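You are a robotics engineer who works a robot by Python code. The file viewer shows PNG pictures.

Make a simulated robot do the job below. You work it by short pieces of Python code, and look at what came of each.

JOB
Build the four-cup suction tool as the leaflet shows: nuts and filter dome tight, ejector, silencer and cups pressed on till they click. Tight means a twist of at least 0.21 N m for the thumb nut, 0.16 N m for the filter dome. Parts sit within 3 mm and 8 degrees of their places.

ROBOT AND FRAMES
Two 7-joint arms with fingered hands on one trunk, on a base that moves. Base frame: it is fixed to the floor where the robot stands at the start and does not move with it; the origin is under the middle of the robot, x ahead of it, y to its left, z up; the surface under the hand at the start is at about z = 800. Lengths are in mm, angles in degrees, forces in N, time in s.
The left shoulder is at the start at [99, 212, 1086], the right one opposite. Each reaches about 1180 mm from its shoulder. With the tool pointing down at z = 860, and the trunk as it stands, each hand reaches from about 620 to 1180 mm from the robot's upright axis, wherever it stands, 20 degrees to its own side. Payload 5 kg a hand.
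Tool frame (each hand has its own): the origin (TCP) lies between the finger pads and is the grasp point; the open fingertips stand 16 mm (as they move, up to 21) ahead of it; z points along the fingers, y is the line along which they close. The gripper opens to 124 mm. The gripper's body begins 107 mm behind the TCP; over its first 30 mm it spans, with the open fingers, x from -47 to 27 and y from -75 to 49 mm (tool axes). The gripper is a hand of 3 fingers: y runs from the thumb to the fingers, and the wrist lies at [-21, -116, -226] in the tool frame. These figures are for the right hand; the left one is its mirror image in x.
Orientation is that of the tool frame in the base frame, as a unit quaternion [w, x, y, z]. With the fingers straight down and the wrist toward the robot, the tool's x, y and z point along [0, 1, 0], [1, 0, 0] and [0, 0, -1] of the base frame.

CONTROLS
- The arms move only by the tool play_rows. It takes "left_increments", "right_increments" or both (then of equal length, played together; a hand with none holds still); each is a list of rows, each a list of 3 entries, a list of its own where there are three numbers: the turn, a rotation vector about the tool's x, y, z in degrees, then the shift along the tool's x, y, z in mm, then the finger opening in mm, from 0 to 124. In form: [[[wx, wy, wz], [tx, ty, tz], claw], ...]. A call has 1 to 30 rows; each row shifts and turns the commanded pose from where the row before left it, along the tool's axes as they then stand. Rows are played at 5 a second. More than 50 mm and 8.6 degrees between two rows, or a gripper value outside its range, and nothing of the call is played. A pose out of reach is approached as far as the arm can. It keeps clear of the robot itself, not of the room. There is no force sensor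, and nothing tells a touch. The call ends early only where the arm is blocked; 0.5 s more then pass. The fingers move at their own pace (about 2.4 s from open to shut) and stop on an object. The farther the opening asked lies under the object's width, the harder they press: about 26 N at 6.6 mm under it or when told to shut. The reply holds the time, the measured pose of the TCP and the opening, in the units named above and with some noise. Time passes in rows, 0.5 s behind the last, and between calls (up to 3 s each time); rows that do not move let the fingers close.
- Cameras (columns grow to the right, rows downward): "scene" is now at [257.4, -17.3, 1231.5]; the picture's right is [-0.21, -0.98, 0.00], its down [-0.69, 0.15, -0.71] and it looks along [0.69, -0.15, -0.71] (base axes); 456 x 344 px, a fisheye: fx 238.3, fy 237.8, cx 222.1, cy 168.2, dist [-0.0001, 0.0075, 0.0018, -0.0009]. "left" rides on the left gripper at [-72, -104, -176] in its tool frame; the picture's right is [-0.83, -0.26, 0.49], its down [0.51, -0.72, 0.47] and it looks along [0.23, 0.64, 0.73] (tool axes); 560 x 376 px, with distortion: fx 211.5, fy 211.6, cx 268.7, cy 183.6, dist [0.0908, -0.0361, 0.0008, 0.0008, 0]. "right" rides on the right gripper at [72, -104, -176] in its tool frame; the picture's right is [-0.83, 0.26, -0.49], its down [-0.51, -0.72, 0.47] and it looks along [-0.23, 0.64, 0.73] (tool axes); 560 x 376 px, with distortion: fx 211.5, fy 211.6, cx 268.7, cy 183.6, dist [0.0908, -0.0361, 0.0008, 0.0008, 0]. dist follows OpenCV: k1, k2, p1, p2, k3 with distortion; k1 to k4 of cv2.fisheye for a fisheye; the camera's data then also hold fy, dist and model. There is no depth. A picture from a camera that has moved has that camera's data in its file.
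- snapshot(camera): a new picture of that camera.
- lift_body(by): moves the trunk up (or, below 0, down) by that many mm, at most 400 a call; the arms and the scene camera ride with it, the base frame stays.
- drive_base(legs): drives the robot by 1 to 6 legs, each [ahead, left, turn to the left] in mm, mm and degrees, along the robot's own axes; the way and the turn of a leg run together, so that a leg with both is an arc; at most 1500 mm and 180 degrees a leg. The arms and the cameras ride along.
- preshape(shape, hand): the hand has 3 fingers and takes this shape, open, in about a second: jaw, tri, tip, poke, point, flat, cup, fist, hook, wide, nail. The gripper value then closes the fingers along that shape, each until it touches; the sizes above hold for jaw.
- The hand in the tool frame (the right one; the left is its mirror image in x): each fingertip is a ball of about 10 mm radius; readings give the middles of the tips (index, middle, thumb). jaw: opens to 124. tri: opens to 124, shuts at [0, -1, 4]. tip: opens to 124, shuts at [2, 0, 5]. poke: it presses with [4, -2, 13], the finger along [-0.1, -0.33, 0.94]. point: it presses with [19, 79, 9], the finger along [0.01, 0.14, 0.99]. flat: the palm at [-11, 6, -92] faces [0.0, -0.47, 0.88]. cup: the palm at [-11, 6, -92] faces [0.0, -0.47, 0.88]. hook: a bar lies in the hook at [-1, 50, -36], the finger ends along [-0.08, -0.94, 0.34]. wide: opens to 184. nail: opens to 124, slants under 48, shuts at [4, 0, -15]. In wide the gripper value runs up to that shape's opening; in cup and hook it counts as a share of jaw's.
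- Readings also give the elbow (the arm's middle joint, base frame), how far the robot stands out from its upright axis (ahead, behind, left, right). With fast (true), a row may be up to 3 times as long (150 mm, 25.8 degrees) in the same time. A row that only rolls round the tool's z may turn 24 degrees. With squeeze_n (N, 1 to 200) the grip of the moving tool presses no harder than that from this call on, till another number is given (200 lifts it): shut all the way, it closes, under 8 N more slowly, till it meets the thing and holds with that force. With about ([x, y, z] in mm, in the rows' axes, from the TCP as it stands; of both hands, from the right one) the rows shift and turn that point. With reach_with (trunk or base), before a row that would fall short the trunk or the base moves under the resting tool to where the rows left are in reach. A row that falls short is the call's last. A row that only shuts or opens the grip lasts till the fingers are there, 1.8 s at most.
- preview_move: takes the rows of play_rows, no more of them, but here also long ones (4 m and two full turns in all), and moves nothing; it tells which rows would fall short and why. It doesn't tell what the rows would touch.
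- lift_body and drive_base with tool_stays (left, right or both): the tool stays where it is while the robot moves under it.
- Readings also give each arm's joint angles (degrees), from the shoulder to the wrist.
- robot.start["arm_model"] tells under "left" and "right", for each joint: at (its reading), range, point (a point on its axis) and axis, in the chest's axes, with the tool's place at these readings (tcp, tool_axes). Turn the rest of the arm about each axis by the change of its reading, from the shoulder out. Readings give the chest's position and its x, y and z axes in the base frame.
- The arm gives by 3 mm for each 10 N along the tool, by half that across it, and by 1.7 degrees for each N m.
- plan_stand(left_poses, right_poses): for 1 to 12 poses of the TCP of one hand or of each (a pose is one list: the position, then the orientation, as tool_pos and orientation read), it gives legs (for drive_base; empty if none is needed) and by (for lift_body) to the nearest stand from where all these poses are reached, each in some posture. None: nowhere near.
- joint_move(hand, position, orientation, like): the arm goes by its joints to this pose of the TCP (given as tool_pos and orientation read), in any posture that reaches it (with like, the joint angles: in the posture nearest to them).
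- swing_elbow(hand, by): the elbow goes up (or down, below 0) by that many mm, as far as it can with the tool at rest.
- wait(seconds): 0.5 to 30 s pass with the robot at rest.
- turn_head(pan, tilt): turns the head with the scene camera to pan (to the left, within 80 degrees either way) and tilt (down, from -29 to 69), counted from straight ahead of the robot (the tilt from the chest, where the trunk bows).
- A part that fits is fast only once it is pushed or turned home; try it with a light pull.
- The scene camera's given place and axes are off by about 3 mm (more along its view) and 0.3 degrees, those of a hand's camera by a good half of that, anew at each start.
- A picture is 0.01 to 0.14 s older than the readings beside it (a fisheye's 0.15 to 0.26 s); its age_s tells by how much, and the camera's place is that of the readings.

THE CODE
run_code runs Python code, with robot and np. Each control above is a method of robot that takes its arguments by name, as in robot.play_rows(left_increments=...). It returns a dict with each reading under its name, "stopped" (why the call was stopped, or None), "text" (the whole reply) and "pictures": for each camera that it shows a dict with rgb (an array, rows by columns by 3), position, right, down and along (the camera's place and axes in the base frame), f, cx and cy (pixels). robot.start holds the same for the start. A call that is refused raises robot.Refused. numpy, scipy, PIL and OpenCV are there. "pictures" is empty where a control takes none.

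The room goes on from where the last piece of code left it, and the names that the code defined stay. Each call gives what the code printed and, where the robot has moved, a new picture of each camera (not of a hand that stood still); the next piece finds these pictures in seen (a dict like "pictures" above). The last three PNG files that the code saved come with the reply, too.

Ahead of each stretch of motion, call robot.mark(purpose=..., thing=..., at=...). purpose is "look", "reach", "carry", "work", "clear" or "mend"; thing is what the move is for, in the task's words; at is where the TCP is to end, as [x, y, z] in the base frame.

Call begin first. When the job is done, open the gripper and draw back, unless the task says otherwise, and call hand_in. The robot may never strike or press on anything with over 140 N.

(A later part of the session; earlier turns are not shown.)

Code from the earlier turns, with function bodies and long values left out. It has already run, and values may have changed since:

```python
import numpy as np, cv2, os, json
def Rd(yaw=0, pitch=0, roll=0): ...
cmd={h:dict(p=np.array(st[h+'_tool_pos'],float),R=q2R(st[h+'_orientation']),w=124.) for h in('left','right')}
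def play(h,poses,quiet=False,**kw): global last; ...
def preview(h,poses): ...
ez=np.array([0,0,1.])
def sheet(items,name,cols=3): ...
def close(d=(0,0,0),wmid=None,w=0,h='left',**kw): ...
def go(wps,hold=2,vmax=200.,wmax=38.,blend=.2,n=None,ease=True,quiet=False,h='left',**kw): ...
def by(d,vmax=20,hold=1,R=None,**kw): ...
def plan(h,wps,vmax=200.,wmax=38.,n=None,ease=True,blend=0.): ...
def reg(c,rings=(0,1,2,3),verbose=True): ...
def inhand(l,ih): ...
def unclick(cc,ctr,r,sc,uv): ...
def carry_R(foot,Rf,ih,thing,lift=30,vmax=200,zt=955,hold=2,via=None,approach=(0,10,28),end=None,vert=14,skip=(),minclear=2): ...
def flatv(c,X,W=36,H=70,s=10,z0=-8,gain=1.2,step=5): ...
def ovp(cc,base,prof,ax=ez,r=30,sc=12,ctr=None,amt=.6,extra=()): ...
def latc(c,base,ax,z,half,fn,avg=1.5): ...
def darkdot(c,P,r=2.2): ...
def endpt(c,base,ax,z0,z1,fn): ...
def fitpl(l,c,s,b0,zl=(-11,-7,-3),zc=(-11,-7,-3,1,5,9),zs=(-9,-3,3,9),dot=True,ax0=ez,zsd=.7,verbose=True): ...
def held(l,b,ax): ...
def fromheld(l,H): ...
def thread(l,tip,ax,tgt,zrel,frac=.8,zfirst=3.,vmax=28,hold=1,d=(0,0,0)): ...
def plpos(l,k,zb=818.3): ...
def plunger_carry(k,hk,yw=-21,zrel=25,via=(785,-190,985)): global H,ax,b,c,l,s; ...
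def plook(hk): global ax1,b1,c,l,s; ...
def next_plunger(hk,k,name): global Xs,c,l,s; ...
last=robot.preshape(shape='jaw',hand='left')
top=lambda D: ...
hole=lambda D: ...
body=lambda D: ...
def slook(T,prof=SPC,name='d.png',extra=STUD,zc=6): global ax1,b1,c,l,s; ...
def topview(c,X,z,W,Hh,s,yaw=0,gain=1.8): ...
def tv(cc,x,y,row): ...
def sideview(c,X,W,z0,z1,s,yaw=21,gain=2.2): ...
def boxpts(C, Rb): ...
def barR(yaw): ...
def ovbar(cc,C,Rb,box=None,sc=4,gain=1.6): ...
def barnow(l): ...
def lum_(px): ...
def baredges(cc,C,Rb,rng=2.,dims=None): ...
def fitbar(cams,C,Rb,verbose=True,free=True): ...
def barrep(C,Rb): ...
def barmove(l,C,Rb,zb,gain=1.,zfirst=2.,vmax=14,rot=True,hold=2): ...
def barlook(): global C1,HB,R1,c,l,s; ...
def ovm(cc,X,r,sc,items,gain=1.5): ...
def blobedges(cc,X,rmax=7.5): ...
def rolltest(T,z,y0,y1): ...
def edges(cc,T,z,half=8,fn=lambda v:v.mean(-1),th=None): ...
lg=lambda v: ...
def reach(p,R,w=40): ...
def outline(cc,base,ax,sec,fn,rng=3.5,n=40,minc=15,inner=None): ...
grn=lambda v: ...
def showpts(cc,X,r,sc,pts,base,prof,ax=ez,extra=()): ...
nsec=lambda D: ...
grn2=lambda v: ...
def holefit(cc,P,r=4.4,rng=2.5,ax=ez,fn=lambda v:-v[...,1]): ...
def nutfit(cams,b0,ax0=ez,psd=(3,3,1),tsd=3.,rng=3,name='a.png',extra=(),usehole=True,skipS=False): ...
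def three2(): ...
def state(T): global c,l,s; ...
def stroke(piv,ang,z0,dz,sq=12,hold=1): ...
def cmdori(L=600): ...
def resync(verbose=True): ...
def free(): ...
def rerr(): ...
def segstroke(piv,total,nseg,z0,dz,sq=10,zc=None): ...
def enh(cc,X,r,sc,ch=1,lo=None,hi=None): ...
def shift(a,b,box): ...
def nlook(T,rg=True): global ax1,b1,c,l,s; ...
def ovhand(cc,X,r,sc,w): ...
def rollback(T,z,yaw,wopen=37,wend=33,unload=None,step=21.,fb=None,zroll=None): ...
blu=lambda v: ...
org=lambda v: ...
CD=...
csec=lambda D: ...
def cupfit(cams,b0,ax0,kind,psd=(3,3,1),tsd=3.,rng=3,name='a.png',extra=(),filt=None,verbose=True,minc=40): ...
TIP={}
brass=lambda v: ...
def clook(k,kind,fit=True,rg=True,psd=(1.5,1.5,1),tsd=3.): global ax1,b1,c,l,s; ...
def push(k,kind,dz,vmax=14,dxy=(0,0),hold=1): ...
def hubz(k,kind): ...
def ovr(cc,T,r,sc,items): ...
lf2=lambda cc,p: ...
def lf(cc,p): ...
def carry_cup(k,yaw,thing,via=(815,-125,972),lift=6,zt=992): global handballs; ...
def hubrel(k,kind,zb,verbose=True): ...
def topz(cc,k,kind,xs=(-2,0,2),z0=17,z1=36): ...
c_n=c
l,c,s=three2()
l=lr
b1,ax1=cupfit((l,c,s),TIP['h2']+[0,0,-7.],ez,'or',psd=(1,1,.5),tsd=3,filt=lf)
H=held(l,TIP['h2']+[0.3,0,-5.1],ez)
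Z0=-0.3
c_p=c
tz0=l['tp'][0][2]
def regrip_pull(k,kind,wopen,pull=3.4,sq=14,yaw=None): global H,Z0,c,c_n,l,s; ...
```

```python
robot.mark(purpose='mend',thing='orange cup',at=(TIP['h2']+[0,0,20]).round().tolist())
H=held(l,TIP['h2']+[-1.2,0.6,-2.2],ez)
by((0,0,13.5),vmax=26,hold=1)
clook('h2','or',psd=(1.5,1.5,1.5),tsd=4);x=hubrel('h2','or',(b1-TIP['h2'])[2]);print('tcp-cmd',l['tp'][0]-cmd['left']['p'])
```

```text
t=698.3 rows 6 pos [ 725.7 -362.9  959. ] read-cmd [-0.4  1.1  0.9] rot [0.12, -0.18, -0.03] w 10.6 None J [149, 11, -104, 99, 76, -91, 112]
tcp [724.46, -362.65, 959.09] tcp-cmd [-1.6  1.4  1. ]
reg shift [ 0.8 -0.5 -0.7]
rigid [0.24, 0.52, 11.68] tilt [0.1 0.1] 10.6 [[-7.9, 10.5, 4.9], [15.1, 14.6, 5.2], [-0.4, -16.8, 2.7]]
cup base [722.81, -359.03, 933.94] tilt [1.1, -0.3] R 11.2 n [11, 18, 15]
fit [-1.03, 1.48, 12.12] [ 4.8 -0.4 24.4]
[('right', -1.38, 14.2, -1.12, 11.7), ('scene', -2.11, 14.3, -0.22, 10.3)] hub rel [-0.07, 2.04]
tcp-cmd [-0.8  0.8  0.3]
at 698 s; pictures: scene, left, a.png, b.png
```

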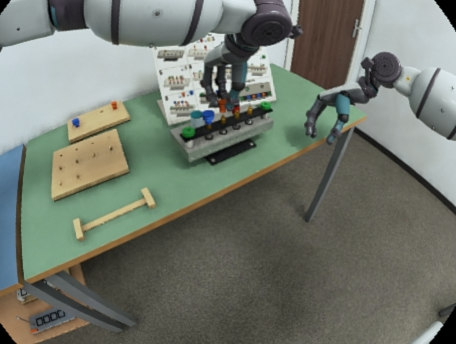

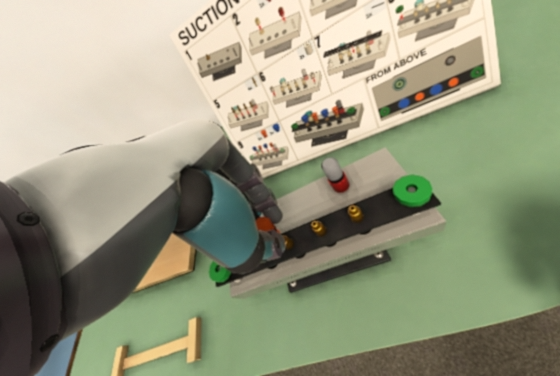

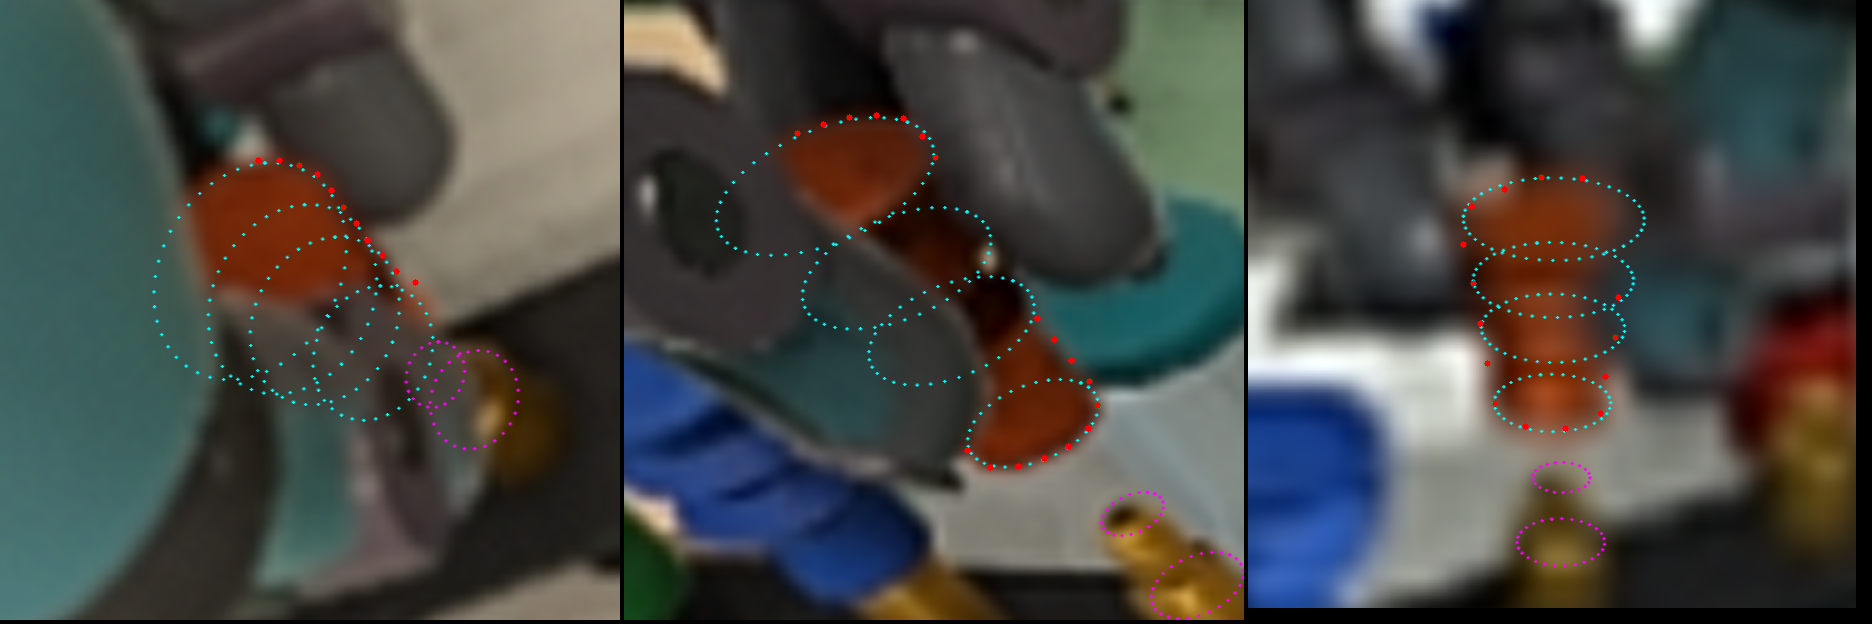

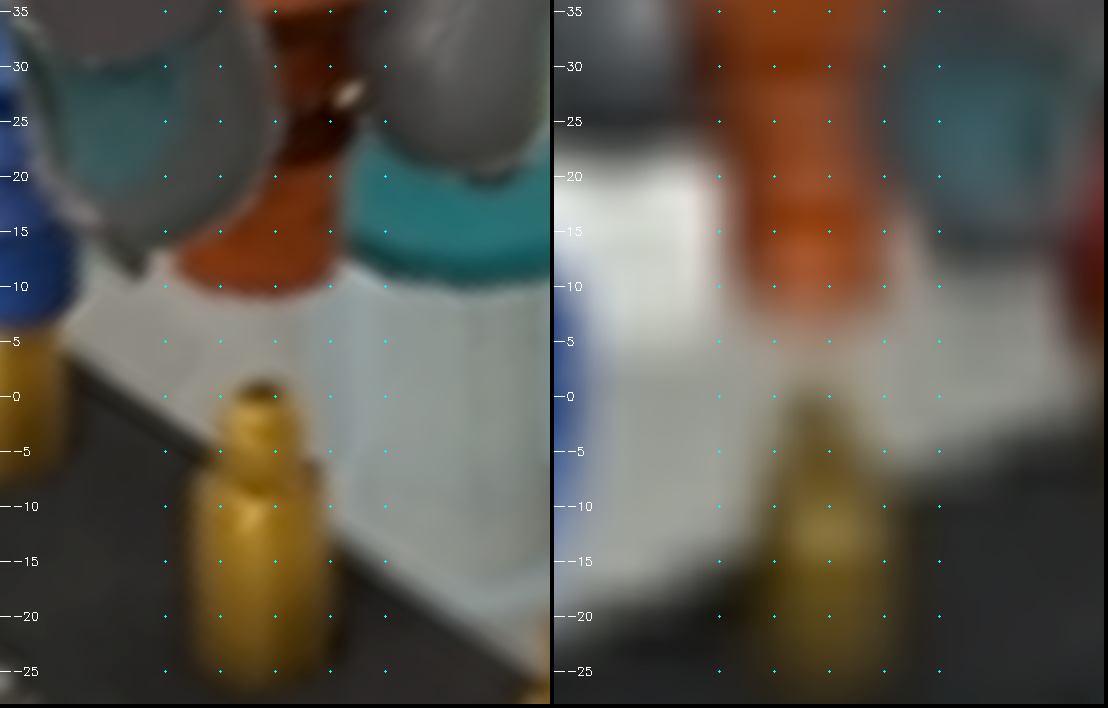

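```python
print(cmd['left'],CD, TIP)
clook('h2','or');H=held(l,b1,ax1);print(H);hubrel('h2','or',(b1-TIP['h2'])[2])
from PIL import Image
Image.fromarray(l['rgb'].astype(np.uint8)).resize((1120,752)).save('c.png')
```

```text
{'p': array([ 726.1, -364. ,  958.1]), 'R': array([[-0.4,  0.9,  0. ],
       [ 0.9,  0.4,  0. ],
       [-0. ,  0. , -1. ]]), 'w': 0.0} {'bl': {'R': 14.8, 'H': 26.0, 'r2': 13.2, 'z2': 18.0, 'r1': 12.3, 'z1': 10.0, 'rh': 7.4}, 'or': {'R': 11.2, 'H': 26.7, 'r2': 10.0, 'z2': 18.0, 'r1': 9.0, 'z1': 11.0, 'rh': 7.4}} {'h1': array([ 708.9, -321.2,  921.8]), 'h2': array([ 723.8, -360.5,  921.8]), 'h3': array([ 738.8, -399.9,  921.8]), 'h4': array([ 753.7, -439.2,  921.8])}
tcp [724.46, -362.65, 959.09] tcp-cmd [-1.6  1.4  1. ]
reg shift [ 0.8 -0.6 -0.8]
rigid [0.29, 0.49, 11.64] tilt [0.1 0.1] 10.6 [[-7.9, 10.5, 4.9], [15.1, 14.6, 5.2], [-0.4, -16.8, 2.7]]
cup base [722.82, -359.02, 933.93] tilt [1.1, -0.4] R 11.2 n [11, 18, 15]
fit [-1.02, 1.49, 12.11] [ 4.8 -0.4 24.4]
(array([ 4.8, -0.4, 24.4]), array([-0.,  0., -1.]))
[('right', -1.42, 13.6, -1.17, 11.7), ('scene', -2.15, 14.4, -0.25, 10.2)] hub rel [-0.07, 2.06]
at 698 s; pictures: a.png, b.png, c.png
```

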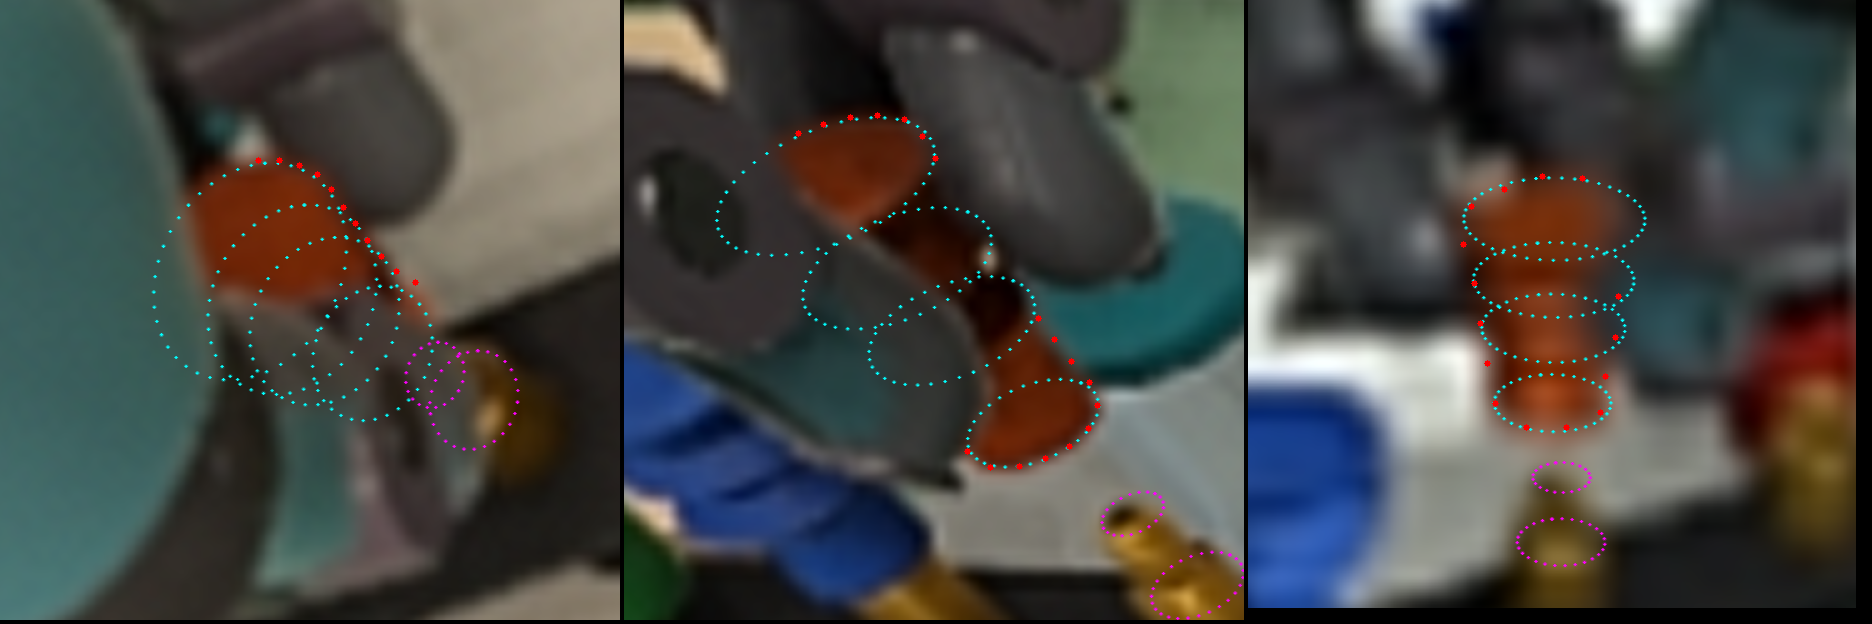

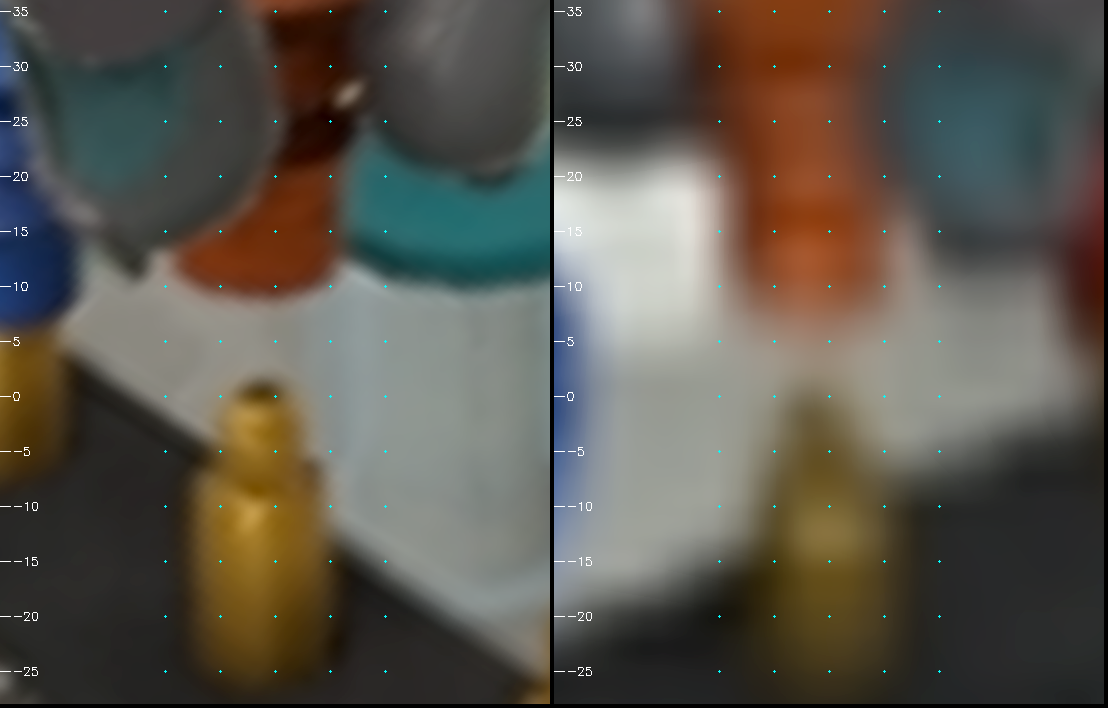

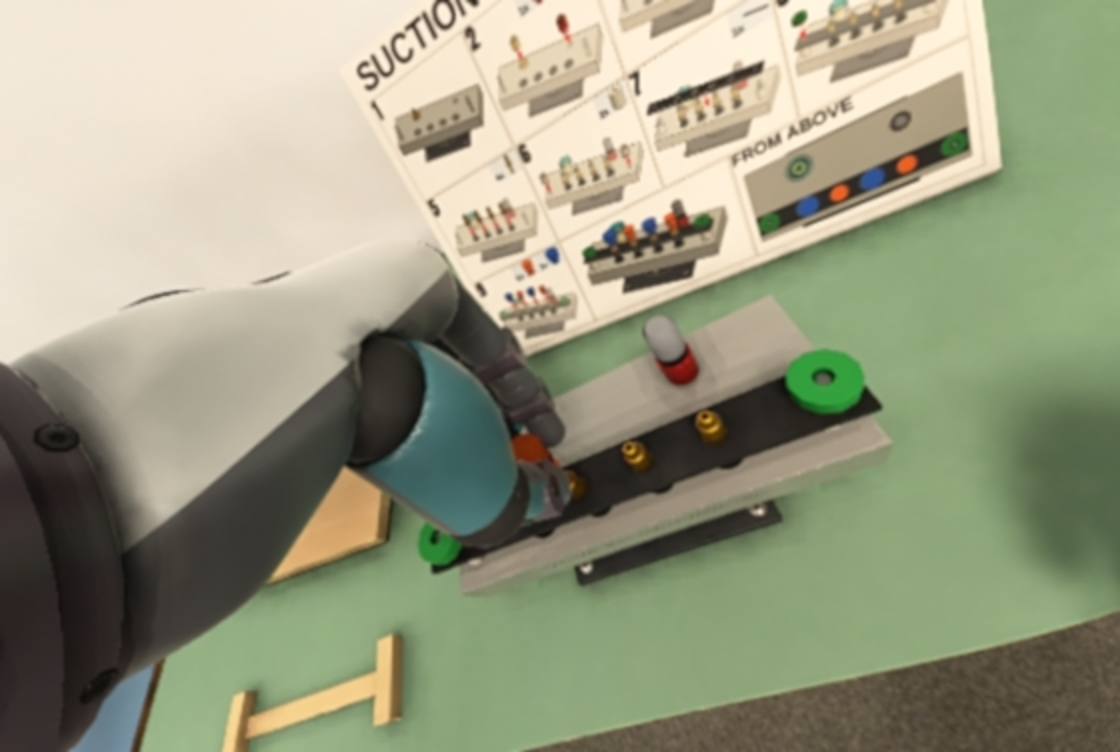

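```python
robot.mark(purpose='mend',thing='orange cup',at=[725,-364,940])
p0=cmd['left']['p'].copy()
go([(p0+[0.1,-1.2,-4],None),(p0+[0.1,-1.2,-10],None)],vmax=25,blend=.08,hold=1)
clook('h2','or');hubrel('h2','or',(b1-TIP['h2'])[2])
```

```text
t=699.7 rows 6 pos [ 725.4 -366.9  948.4] read-cmd [-0.8 -1.7  0.3] rot [0.18, -0.08, -0.03] w 10.6 None J [148, 10, -104, 99, 76, -91, 113]
tcp [724.73, -365.68, 948.88] tcp-cmd [-1.5 -0.5  0.8]
reg shift [ 0.7  0.2 -0.7]
rigid [-0.82, -0.74, 2.02] tilt [ 1.  -0.6] 10.6 [[-7.9, 10.5, 4.9], [15.1, 14.6, 5.2], [-0.4, -16.8, 2.7]]
cup base [722.65, -361.18, 923.58] tilt [2.0, -0.5] R 11.2 n [9, 15, 15]
fit [-1.19, -0.67, 1.77] [ 5.1 -0.7 24.6]
[('right', -0.51, 9.8, -0.99, 11.8), ('scene', 0.77, 14.2, 0.07, 11.1)] hub rel [-0.15, -0.71]
at 700 s; pictures: scene, left, a.png, b.png
```

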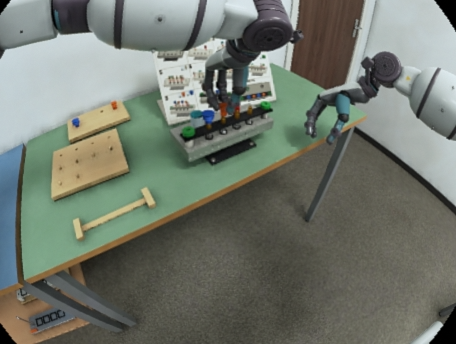

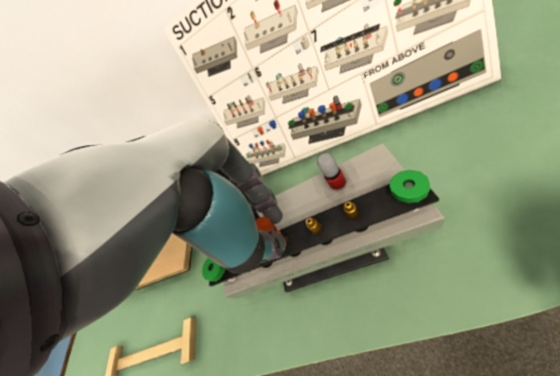

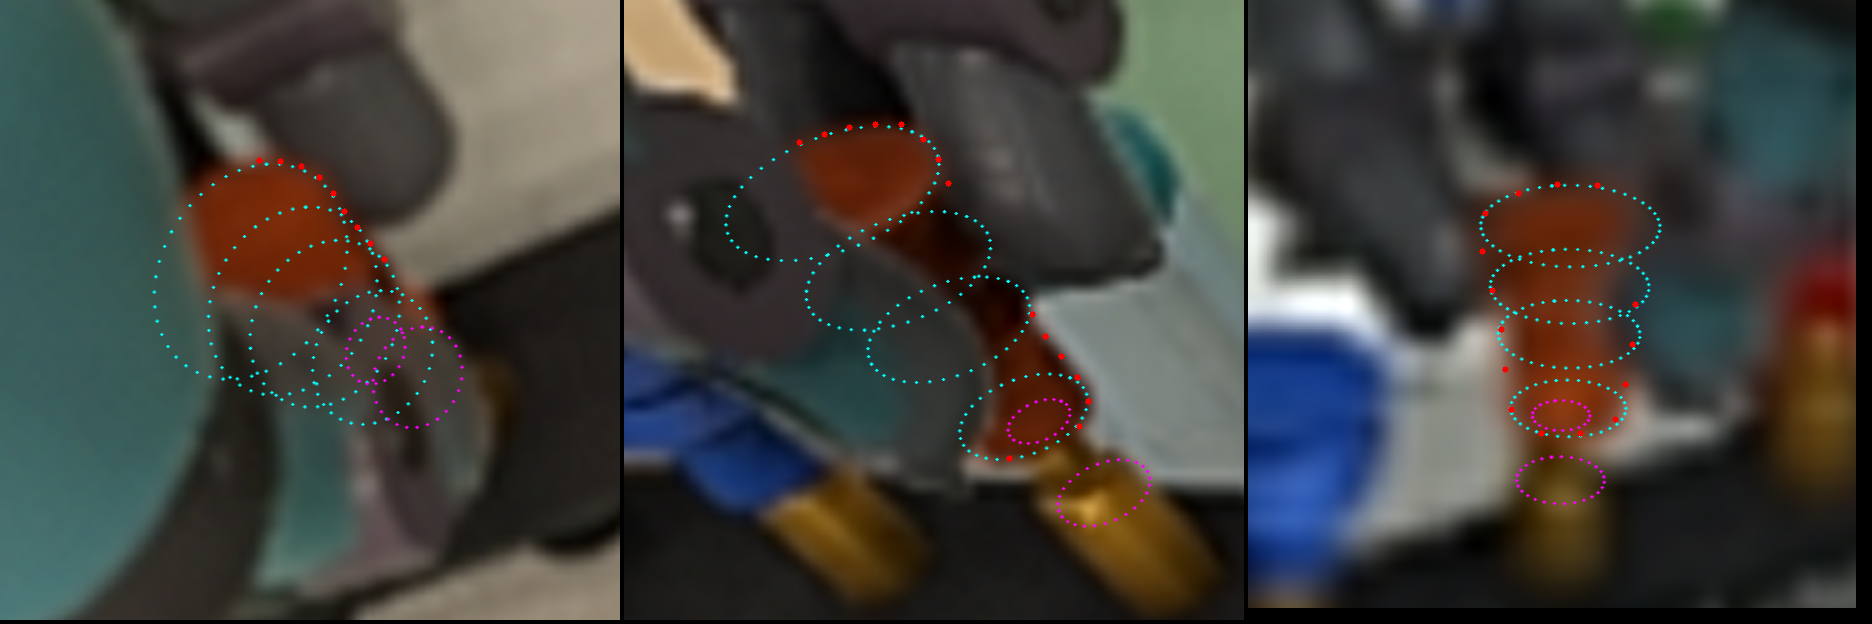

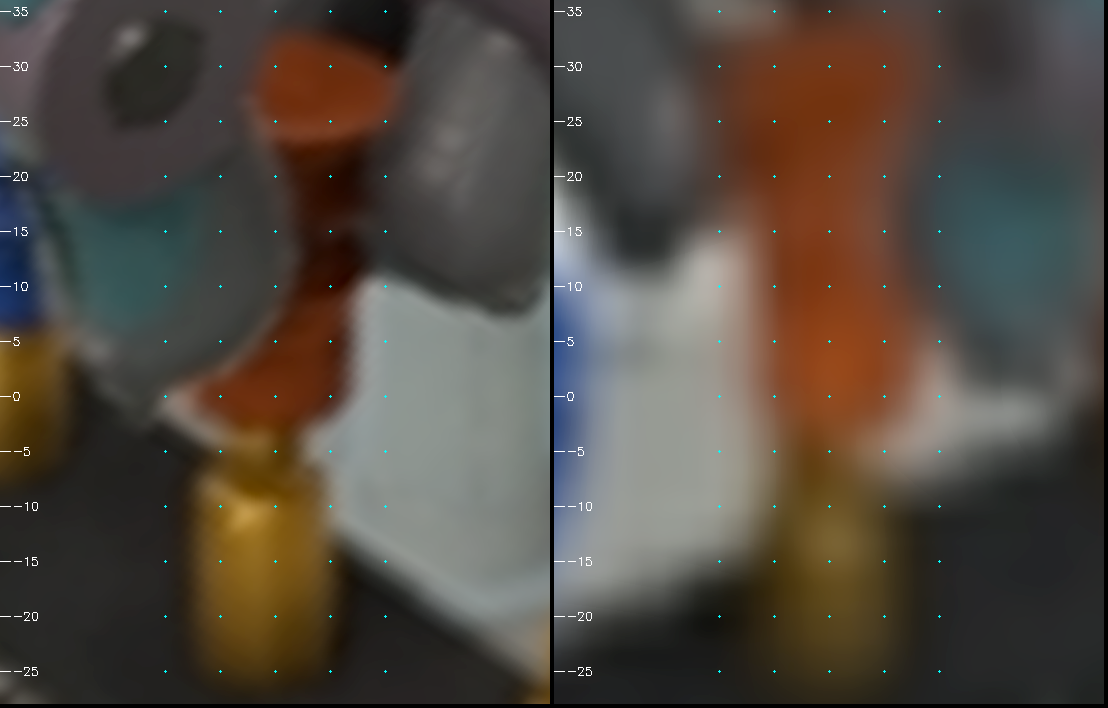

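```python
H=held(l,b1,ax1);Z0=(l['tp'][0]-cmd['left']['p'])[2];print(Z0)
F=push('h2','or',9.5,vmax=16,dxy=(0.3,0.4));print('hub z',hubz('h2','or'))
```

```text
0.11045990161926511
t=701.0 rows 6 pos [ 725.  -365.9  938.9] read-cmd [-1.5 -1.1  0.3] rot [0.21, -0.24, 0.13] w 10.8 None J [148, 10, -105, 99, 75, -91, 113]
tcp [724.45, -364.82, 939.76] tcp-cmd [-2.  -0.   1.2]
reg shift [ 0.4 -0.2 -0.2]
rigid [-1.77, -0.18, -6.88] tilt [ 1.9 -0.5] 10.8 [[-7.9, 10.5, 4.9], [15.5, 14.5, 4.3], [-0.4, -16.8, 2.7]]
FORCE 2.9 cmd base -7.7
hub z -7.28
at 701 s; pictures: scene, left, b.png
```

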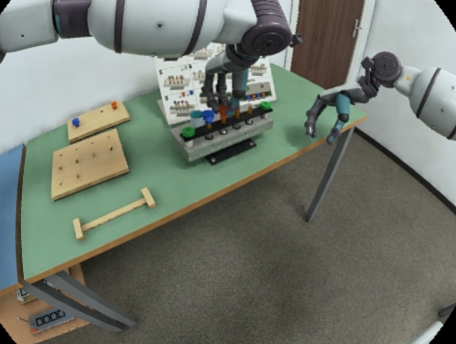

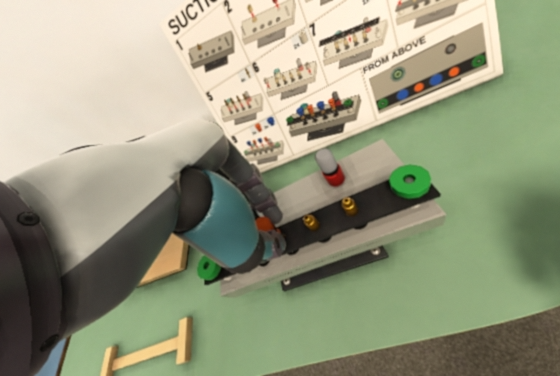

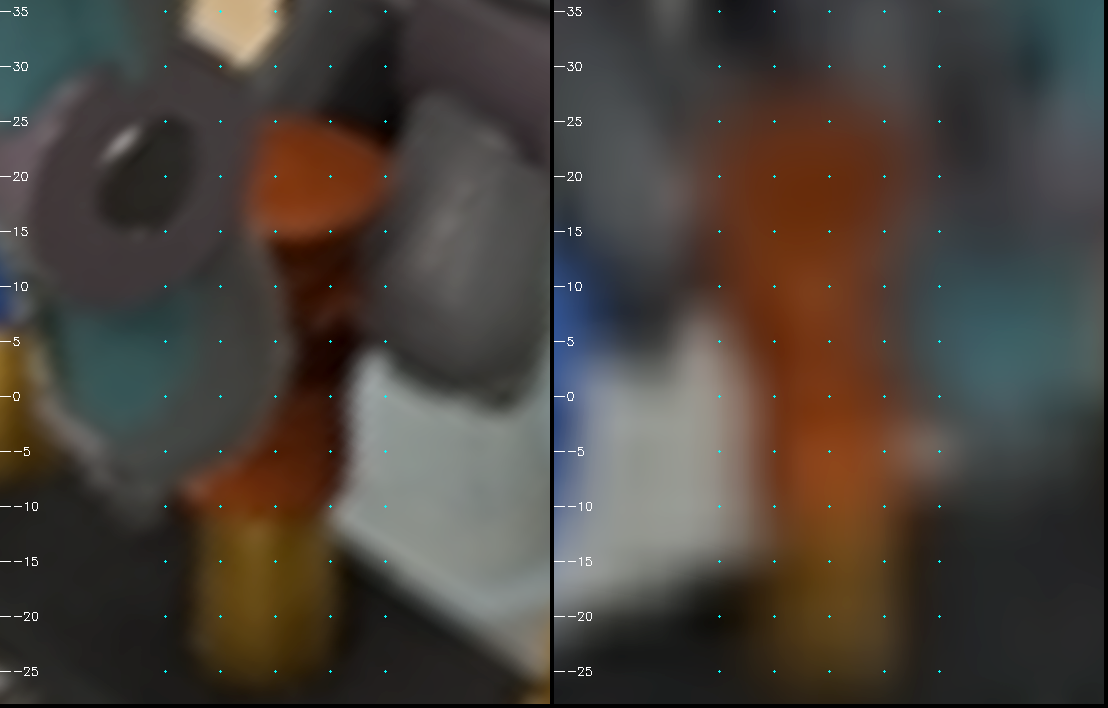

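```python
k='h2';kind='or'
robot.mark(purpose='work',thing='orange cup',at=[725,-364,947])
p=cmd['left']['p'];R=cmd['left']['R']
top=TIP[k][2]-7.3+CD[kind]['H']
bs=l['tp'][0]-p;print('bias now',bs)
g=np.r_[TIP[k][:2]+[-.4,0.1],top+6.3]-R@np.array([3.6,0.5,0])-[-1.0,.2,0.0]
print(p,g)
wopen=24
poses=[(p,R,wopen)];old=dict(cmd['left']);cmd['left']['w']=wopen;poses+=plan('left',[(g,R,wopen-1)],vmax=28);cmd['left'].update(old)
assert 'every row is in reach' in preview('left',poses)
play('left',poses,quiet=True);resync(False)
l,c,s=three2();l=reg(l,(),False);print('free: hub z',hubz(k,kind),'axis in tool',l['tp'][1].T@(np.r_[TIP[k][:2],top]-l['tp'][0]),last['left_width'],last['left_fingertips'])
c_f=c
b1,ax1=cupfit((l,c,s),TIP[k]+[0,0,-7.3],ez,kind,psd=(1,1,.5),tsd=3,filt=lf);print(b1-TIP[k],l['tp'][1].T@(b1+ax1*26.7-l['tp'][0]))
sheet([flatv(c,TIP[k],W=50,H=64,s=11,z0=-28),flatv(s,TIP[k],W=50,H=64,s=11,z0=-28)],'b.png',2)
```

```text
bias now [-1.6 -0.2  1. ]
[ 726.5 -364.8  938.6] [ 725.6 -364.1  947.5]
tcp [723.88, -363.25, 947.1] tcp-cmd [-0.7  0.9 -0.2]
free: hub z -7.41 axis in tool [2.8 1.  5.6] 23.4 [[-9.6, 20.9, 5.1], [15.0, 21.3, 4.8], [-0.1, -22.8, 3.8]]
cup base [723.02, -360.95, 915.01] tilt [-0.8, 0.5] R 11.2 n [16, 28, 17]
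[-0.8 -0.4 -6.8] [ 3.2 -0.2  5.1]
at 703 s; pictures: scene, left, a.png, b.png
```

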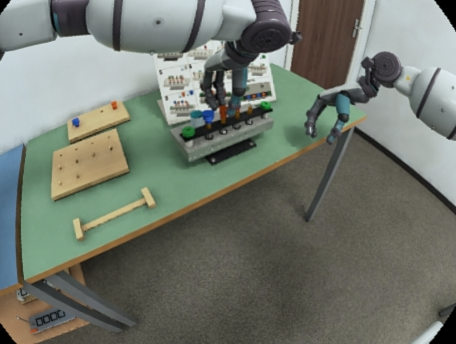

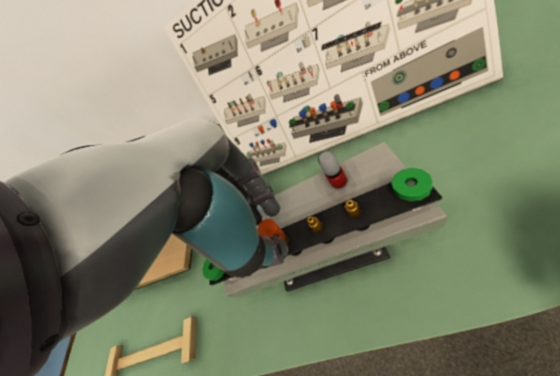

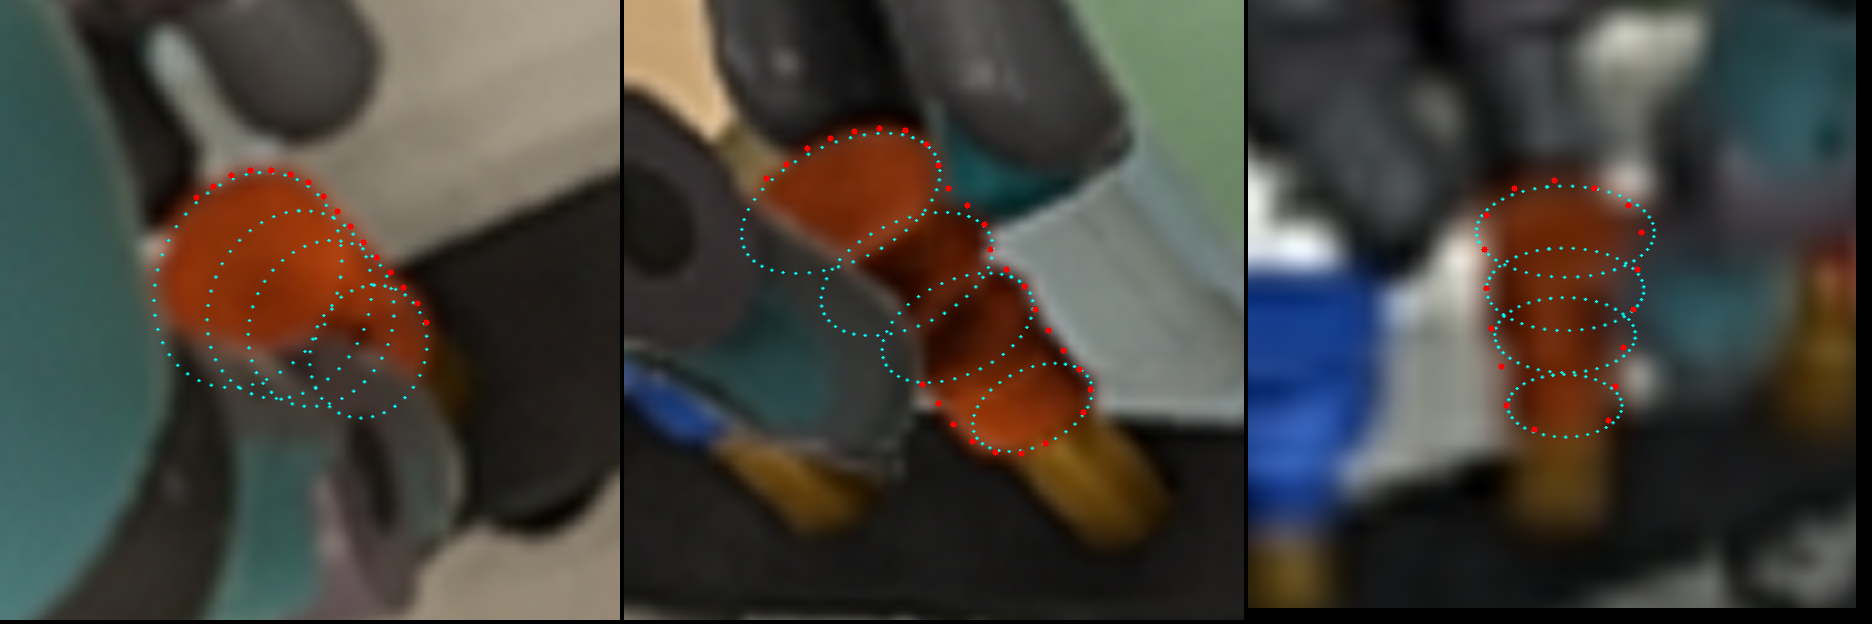

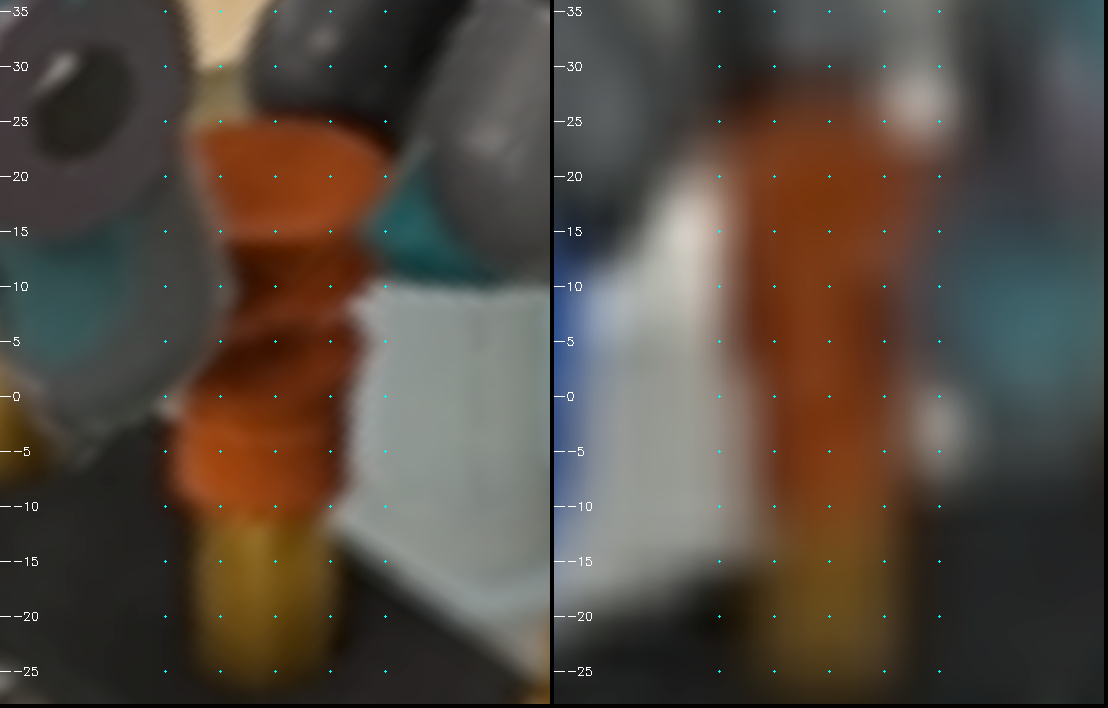

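```python
close((0,0,0.8),wmid=20,squeeze_n=24)
l,c,s=three2();l=reg(l,(),False);Z0=(l['tp'][0]-cmd['left']['p'])[2];print('Z0',Z0,'gripped: hub z',hubz(k,kind));tz0=l['tp'][0][2]
H=held(l,TIP[k]+[-.6,-.2,-7.3],ez);print(H)
F=push('h2','or',10.5,vmax=16);print('hub z',hubz('h2','or'))
```

```text
t=704.5 closed pos [ 724.7 -362.9  947.9] bias [ 0.1  1.3 -0.2] w 14.6 tips [[-7.7, 15.8, 4.5], [15.9, 17.2, 4.3], [0.3, -17.0, 3.1]] None
tcp [724.16, -362.57, 948.47] tcp-cmd [-0.4  1.6  0.4]
Z0 -0.3112359630276842 gripped: hub z -6.29
(array([ 2.9,  0.2, 33.3]), array([ 0.,  0., -1.]))
t=706.0 rows 7 pos [ 722.7 -366.4  945.6] read-cmd [-1.9 -2.2  8. ] rot [0.17, -0.33, 0.13] w 14.7 None J [148, 10, -105, 99, 75, -91, 113]
tcp [721.88, -365.16, 945.16] tcp-cmd [-2.7 -1.   7.5]
reg shift [ 2.1 -0.3  0.2]
rigid [-0.73, -2.09, -9.71] tilt [-0.2  0.1] 14.7 [[-9.2, 13.3, 4.0], [15.9, 17.2, 4.3], [0.5, -15.5, 3.4]]
FORCE 27.0 cmd base -17.8
hub z -7.34
at 706 s; pictures: scene, left, b.png
```

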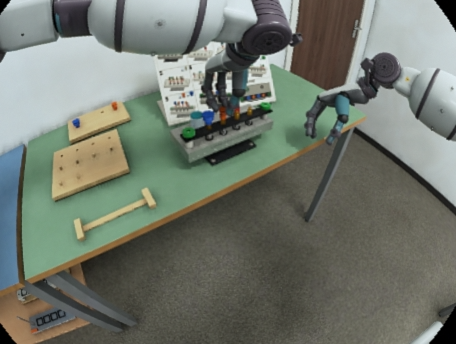

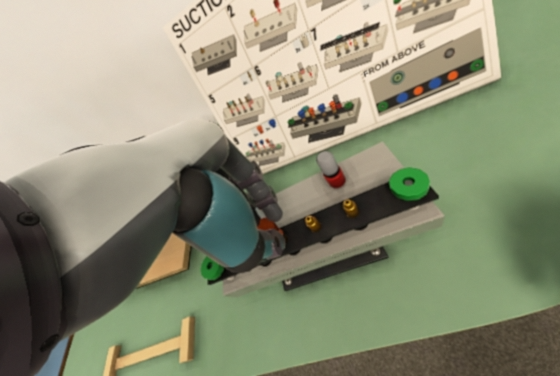

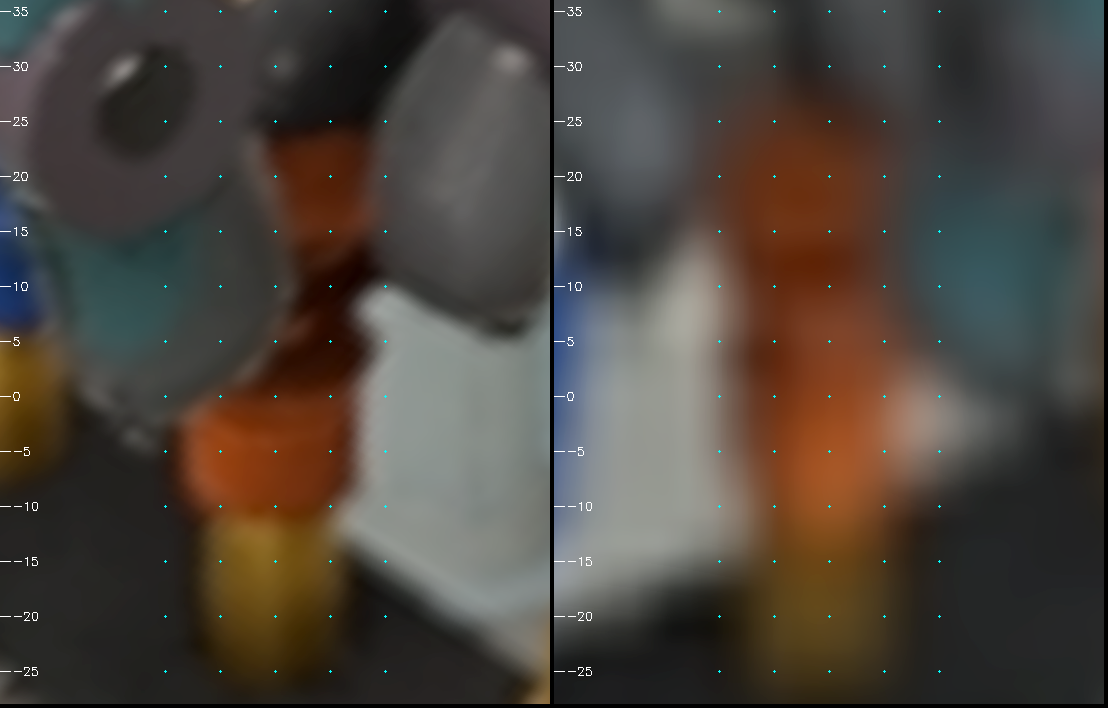

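```python
F=push('h2','or',6.0,vmax=14,dxy=(0.4,0.6));print('hub z',hubz('h2','or'))
b1,ax1=cupfit((l,c,s),TIP[k]+[0,0,-7.3],ez,kind,psd=(1,1,.5),tsd=3,filt=lf);print(b1-TIP[k],l['tp'][1].T@(b1+ax1*26.7-l['tp'][0]))
```

```text
t=707.3 rows 6 pos [ 724.3 -363.8  944. ] read-cmd [-0.7 -0.2 12.4] rot [0.05, -0.52, -0.03] w 14.8 None J [148, 10, -105, 99, 75, -91, 113]
tcp [723.61, -364.17, 944.35] tcp-cmd [-1.3 -0.6 12.7]
reg shift [ 0.7 -0.2 -0.3]
rigid [-0.29, -1.11, -11.08] tilt [-0.4  0.1] 14.8 [[-10.6, 11.5, 4.1], [16.6, 16.9, 2.4], [0.5, -15.5, 3.4]]
FORCE 42.4 cmd base -23.8
hub z -6.91
cup base [723.75, -359.91, 914.66] tilt [-1.2, 1.3] R 11.1 n [10, 19, 14]
[-0.1  0.6 -7.2] [5.1 1.2 2.7]
at 707 s; pictures: scene, b.png, a.png
```

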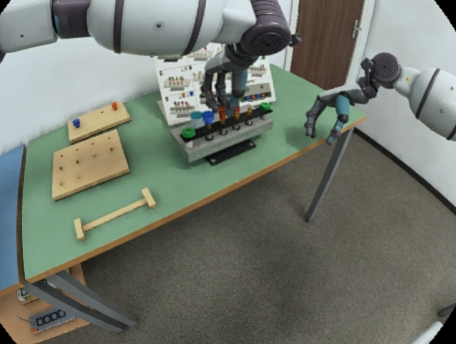

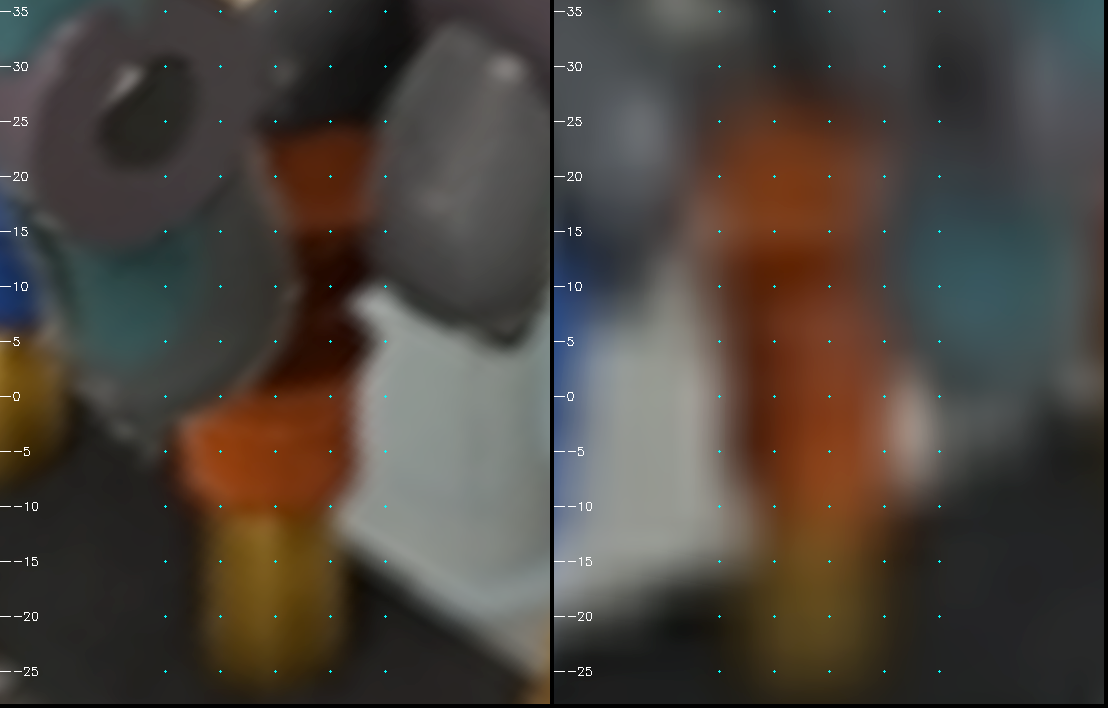

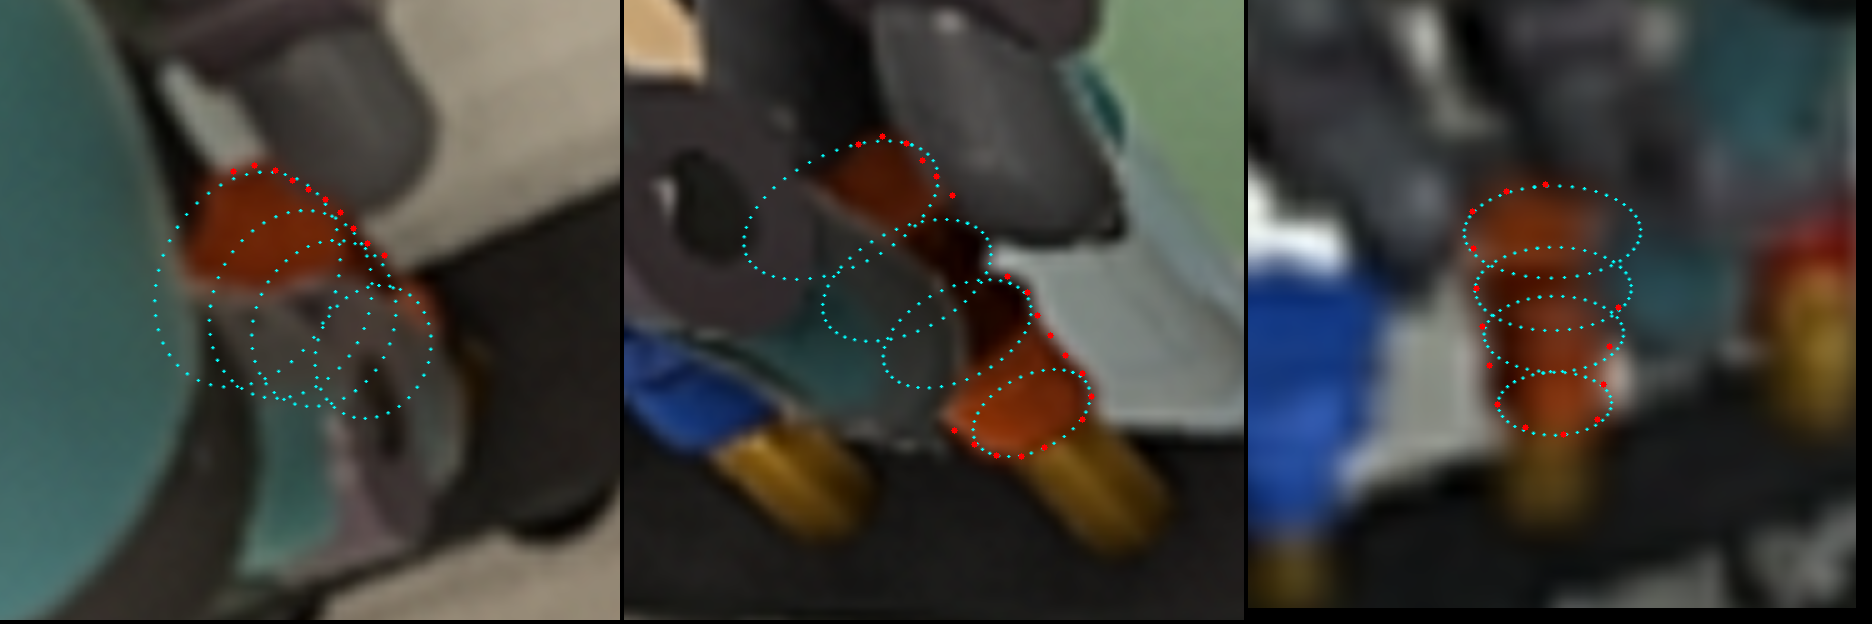

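```python
F=push('h2','or',-14.0,vmax=22,dxy=(0.0,0.0));print('hub z',hubz('h2','or'))
b1,ax1=cupfit((l,c,s),TIP[k]+[0,0,-7.3],ez,kind,psd=(1,1,.5),tsd=3,filt=lf);print(b1-TIP[k],l['tp'][1].T@(b1+ax1*26.7-l['tp'][0]))
c_n=c;tz0=l['tp'][0][2]
```

```text
t=708.8 rows 7 pos [ 725.4 -362.4  945.5] read-cmd [ 0.4  1.2 -0.1] rot [0.09, -0.01, 0.13] w 13.8 None J [148, 11, -104, 99, 75, -91, 113]
tcp [724.4, -362.14, 945.84] tcp-cmd [-0.6  1.4  0.2]
reg shift [ 0.2 -0.9  0.1]
rigid [-0.3, 0.27, -9.21] tilt [0.1 0.1] 13.8 [[-10.6, 11.5, 4.1], [16.2, 17.2, 3.9], [0.5, -15.5, 3.4]]
FORCE 2.0 cmd base -9.8
hub z -5.8
cup base [723.91, -359.51, 914.94] tilt [-0.9, 3.0] R 11.0 n [11, 19, 14]
[ 0.1  1.  -6.9] [4.9 1.1 4.3]
at 709 s; pictures: scene, b.png, a.png
```

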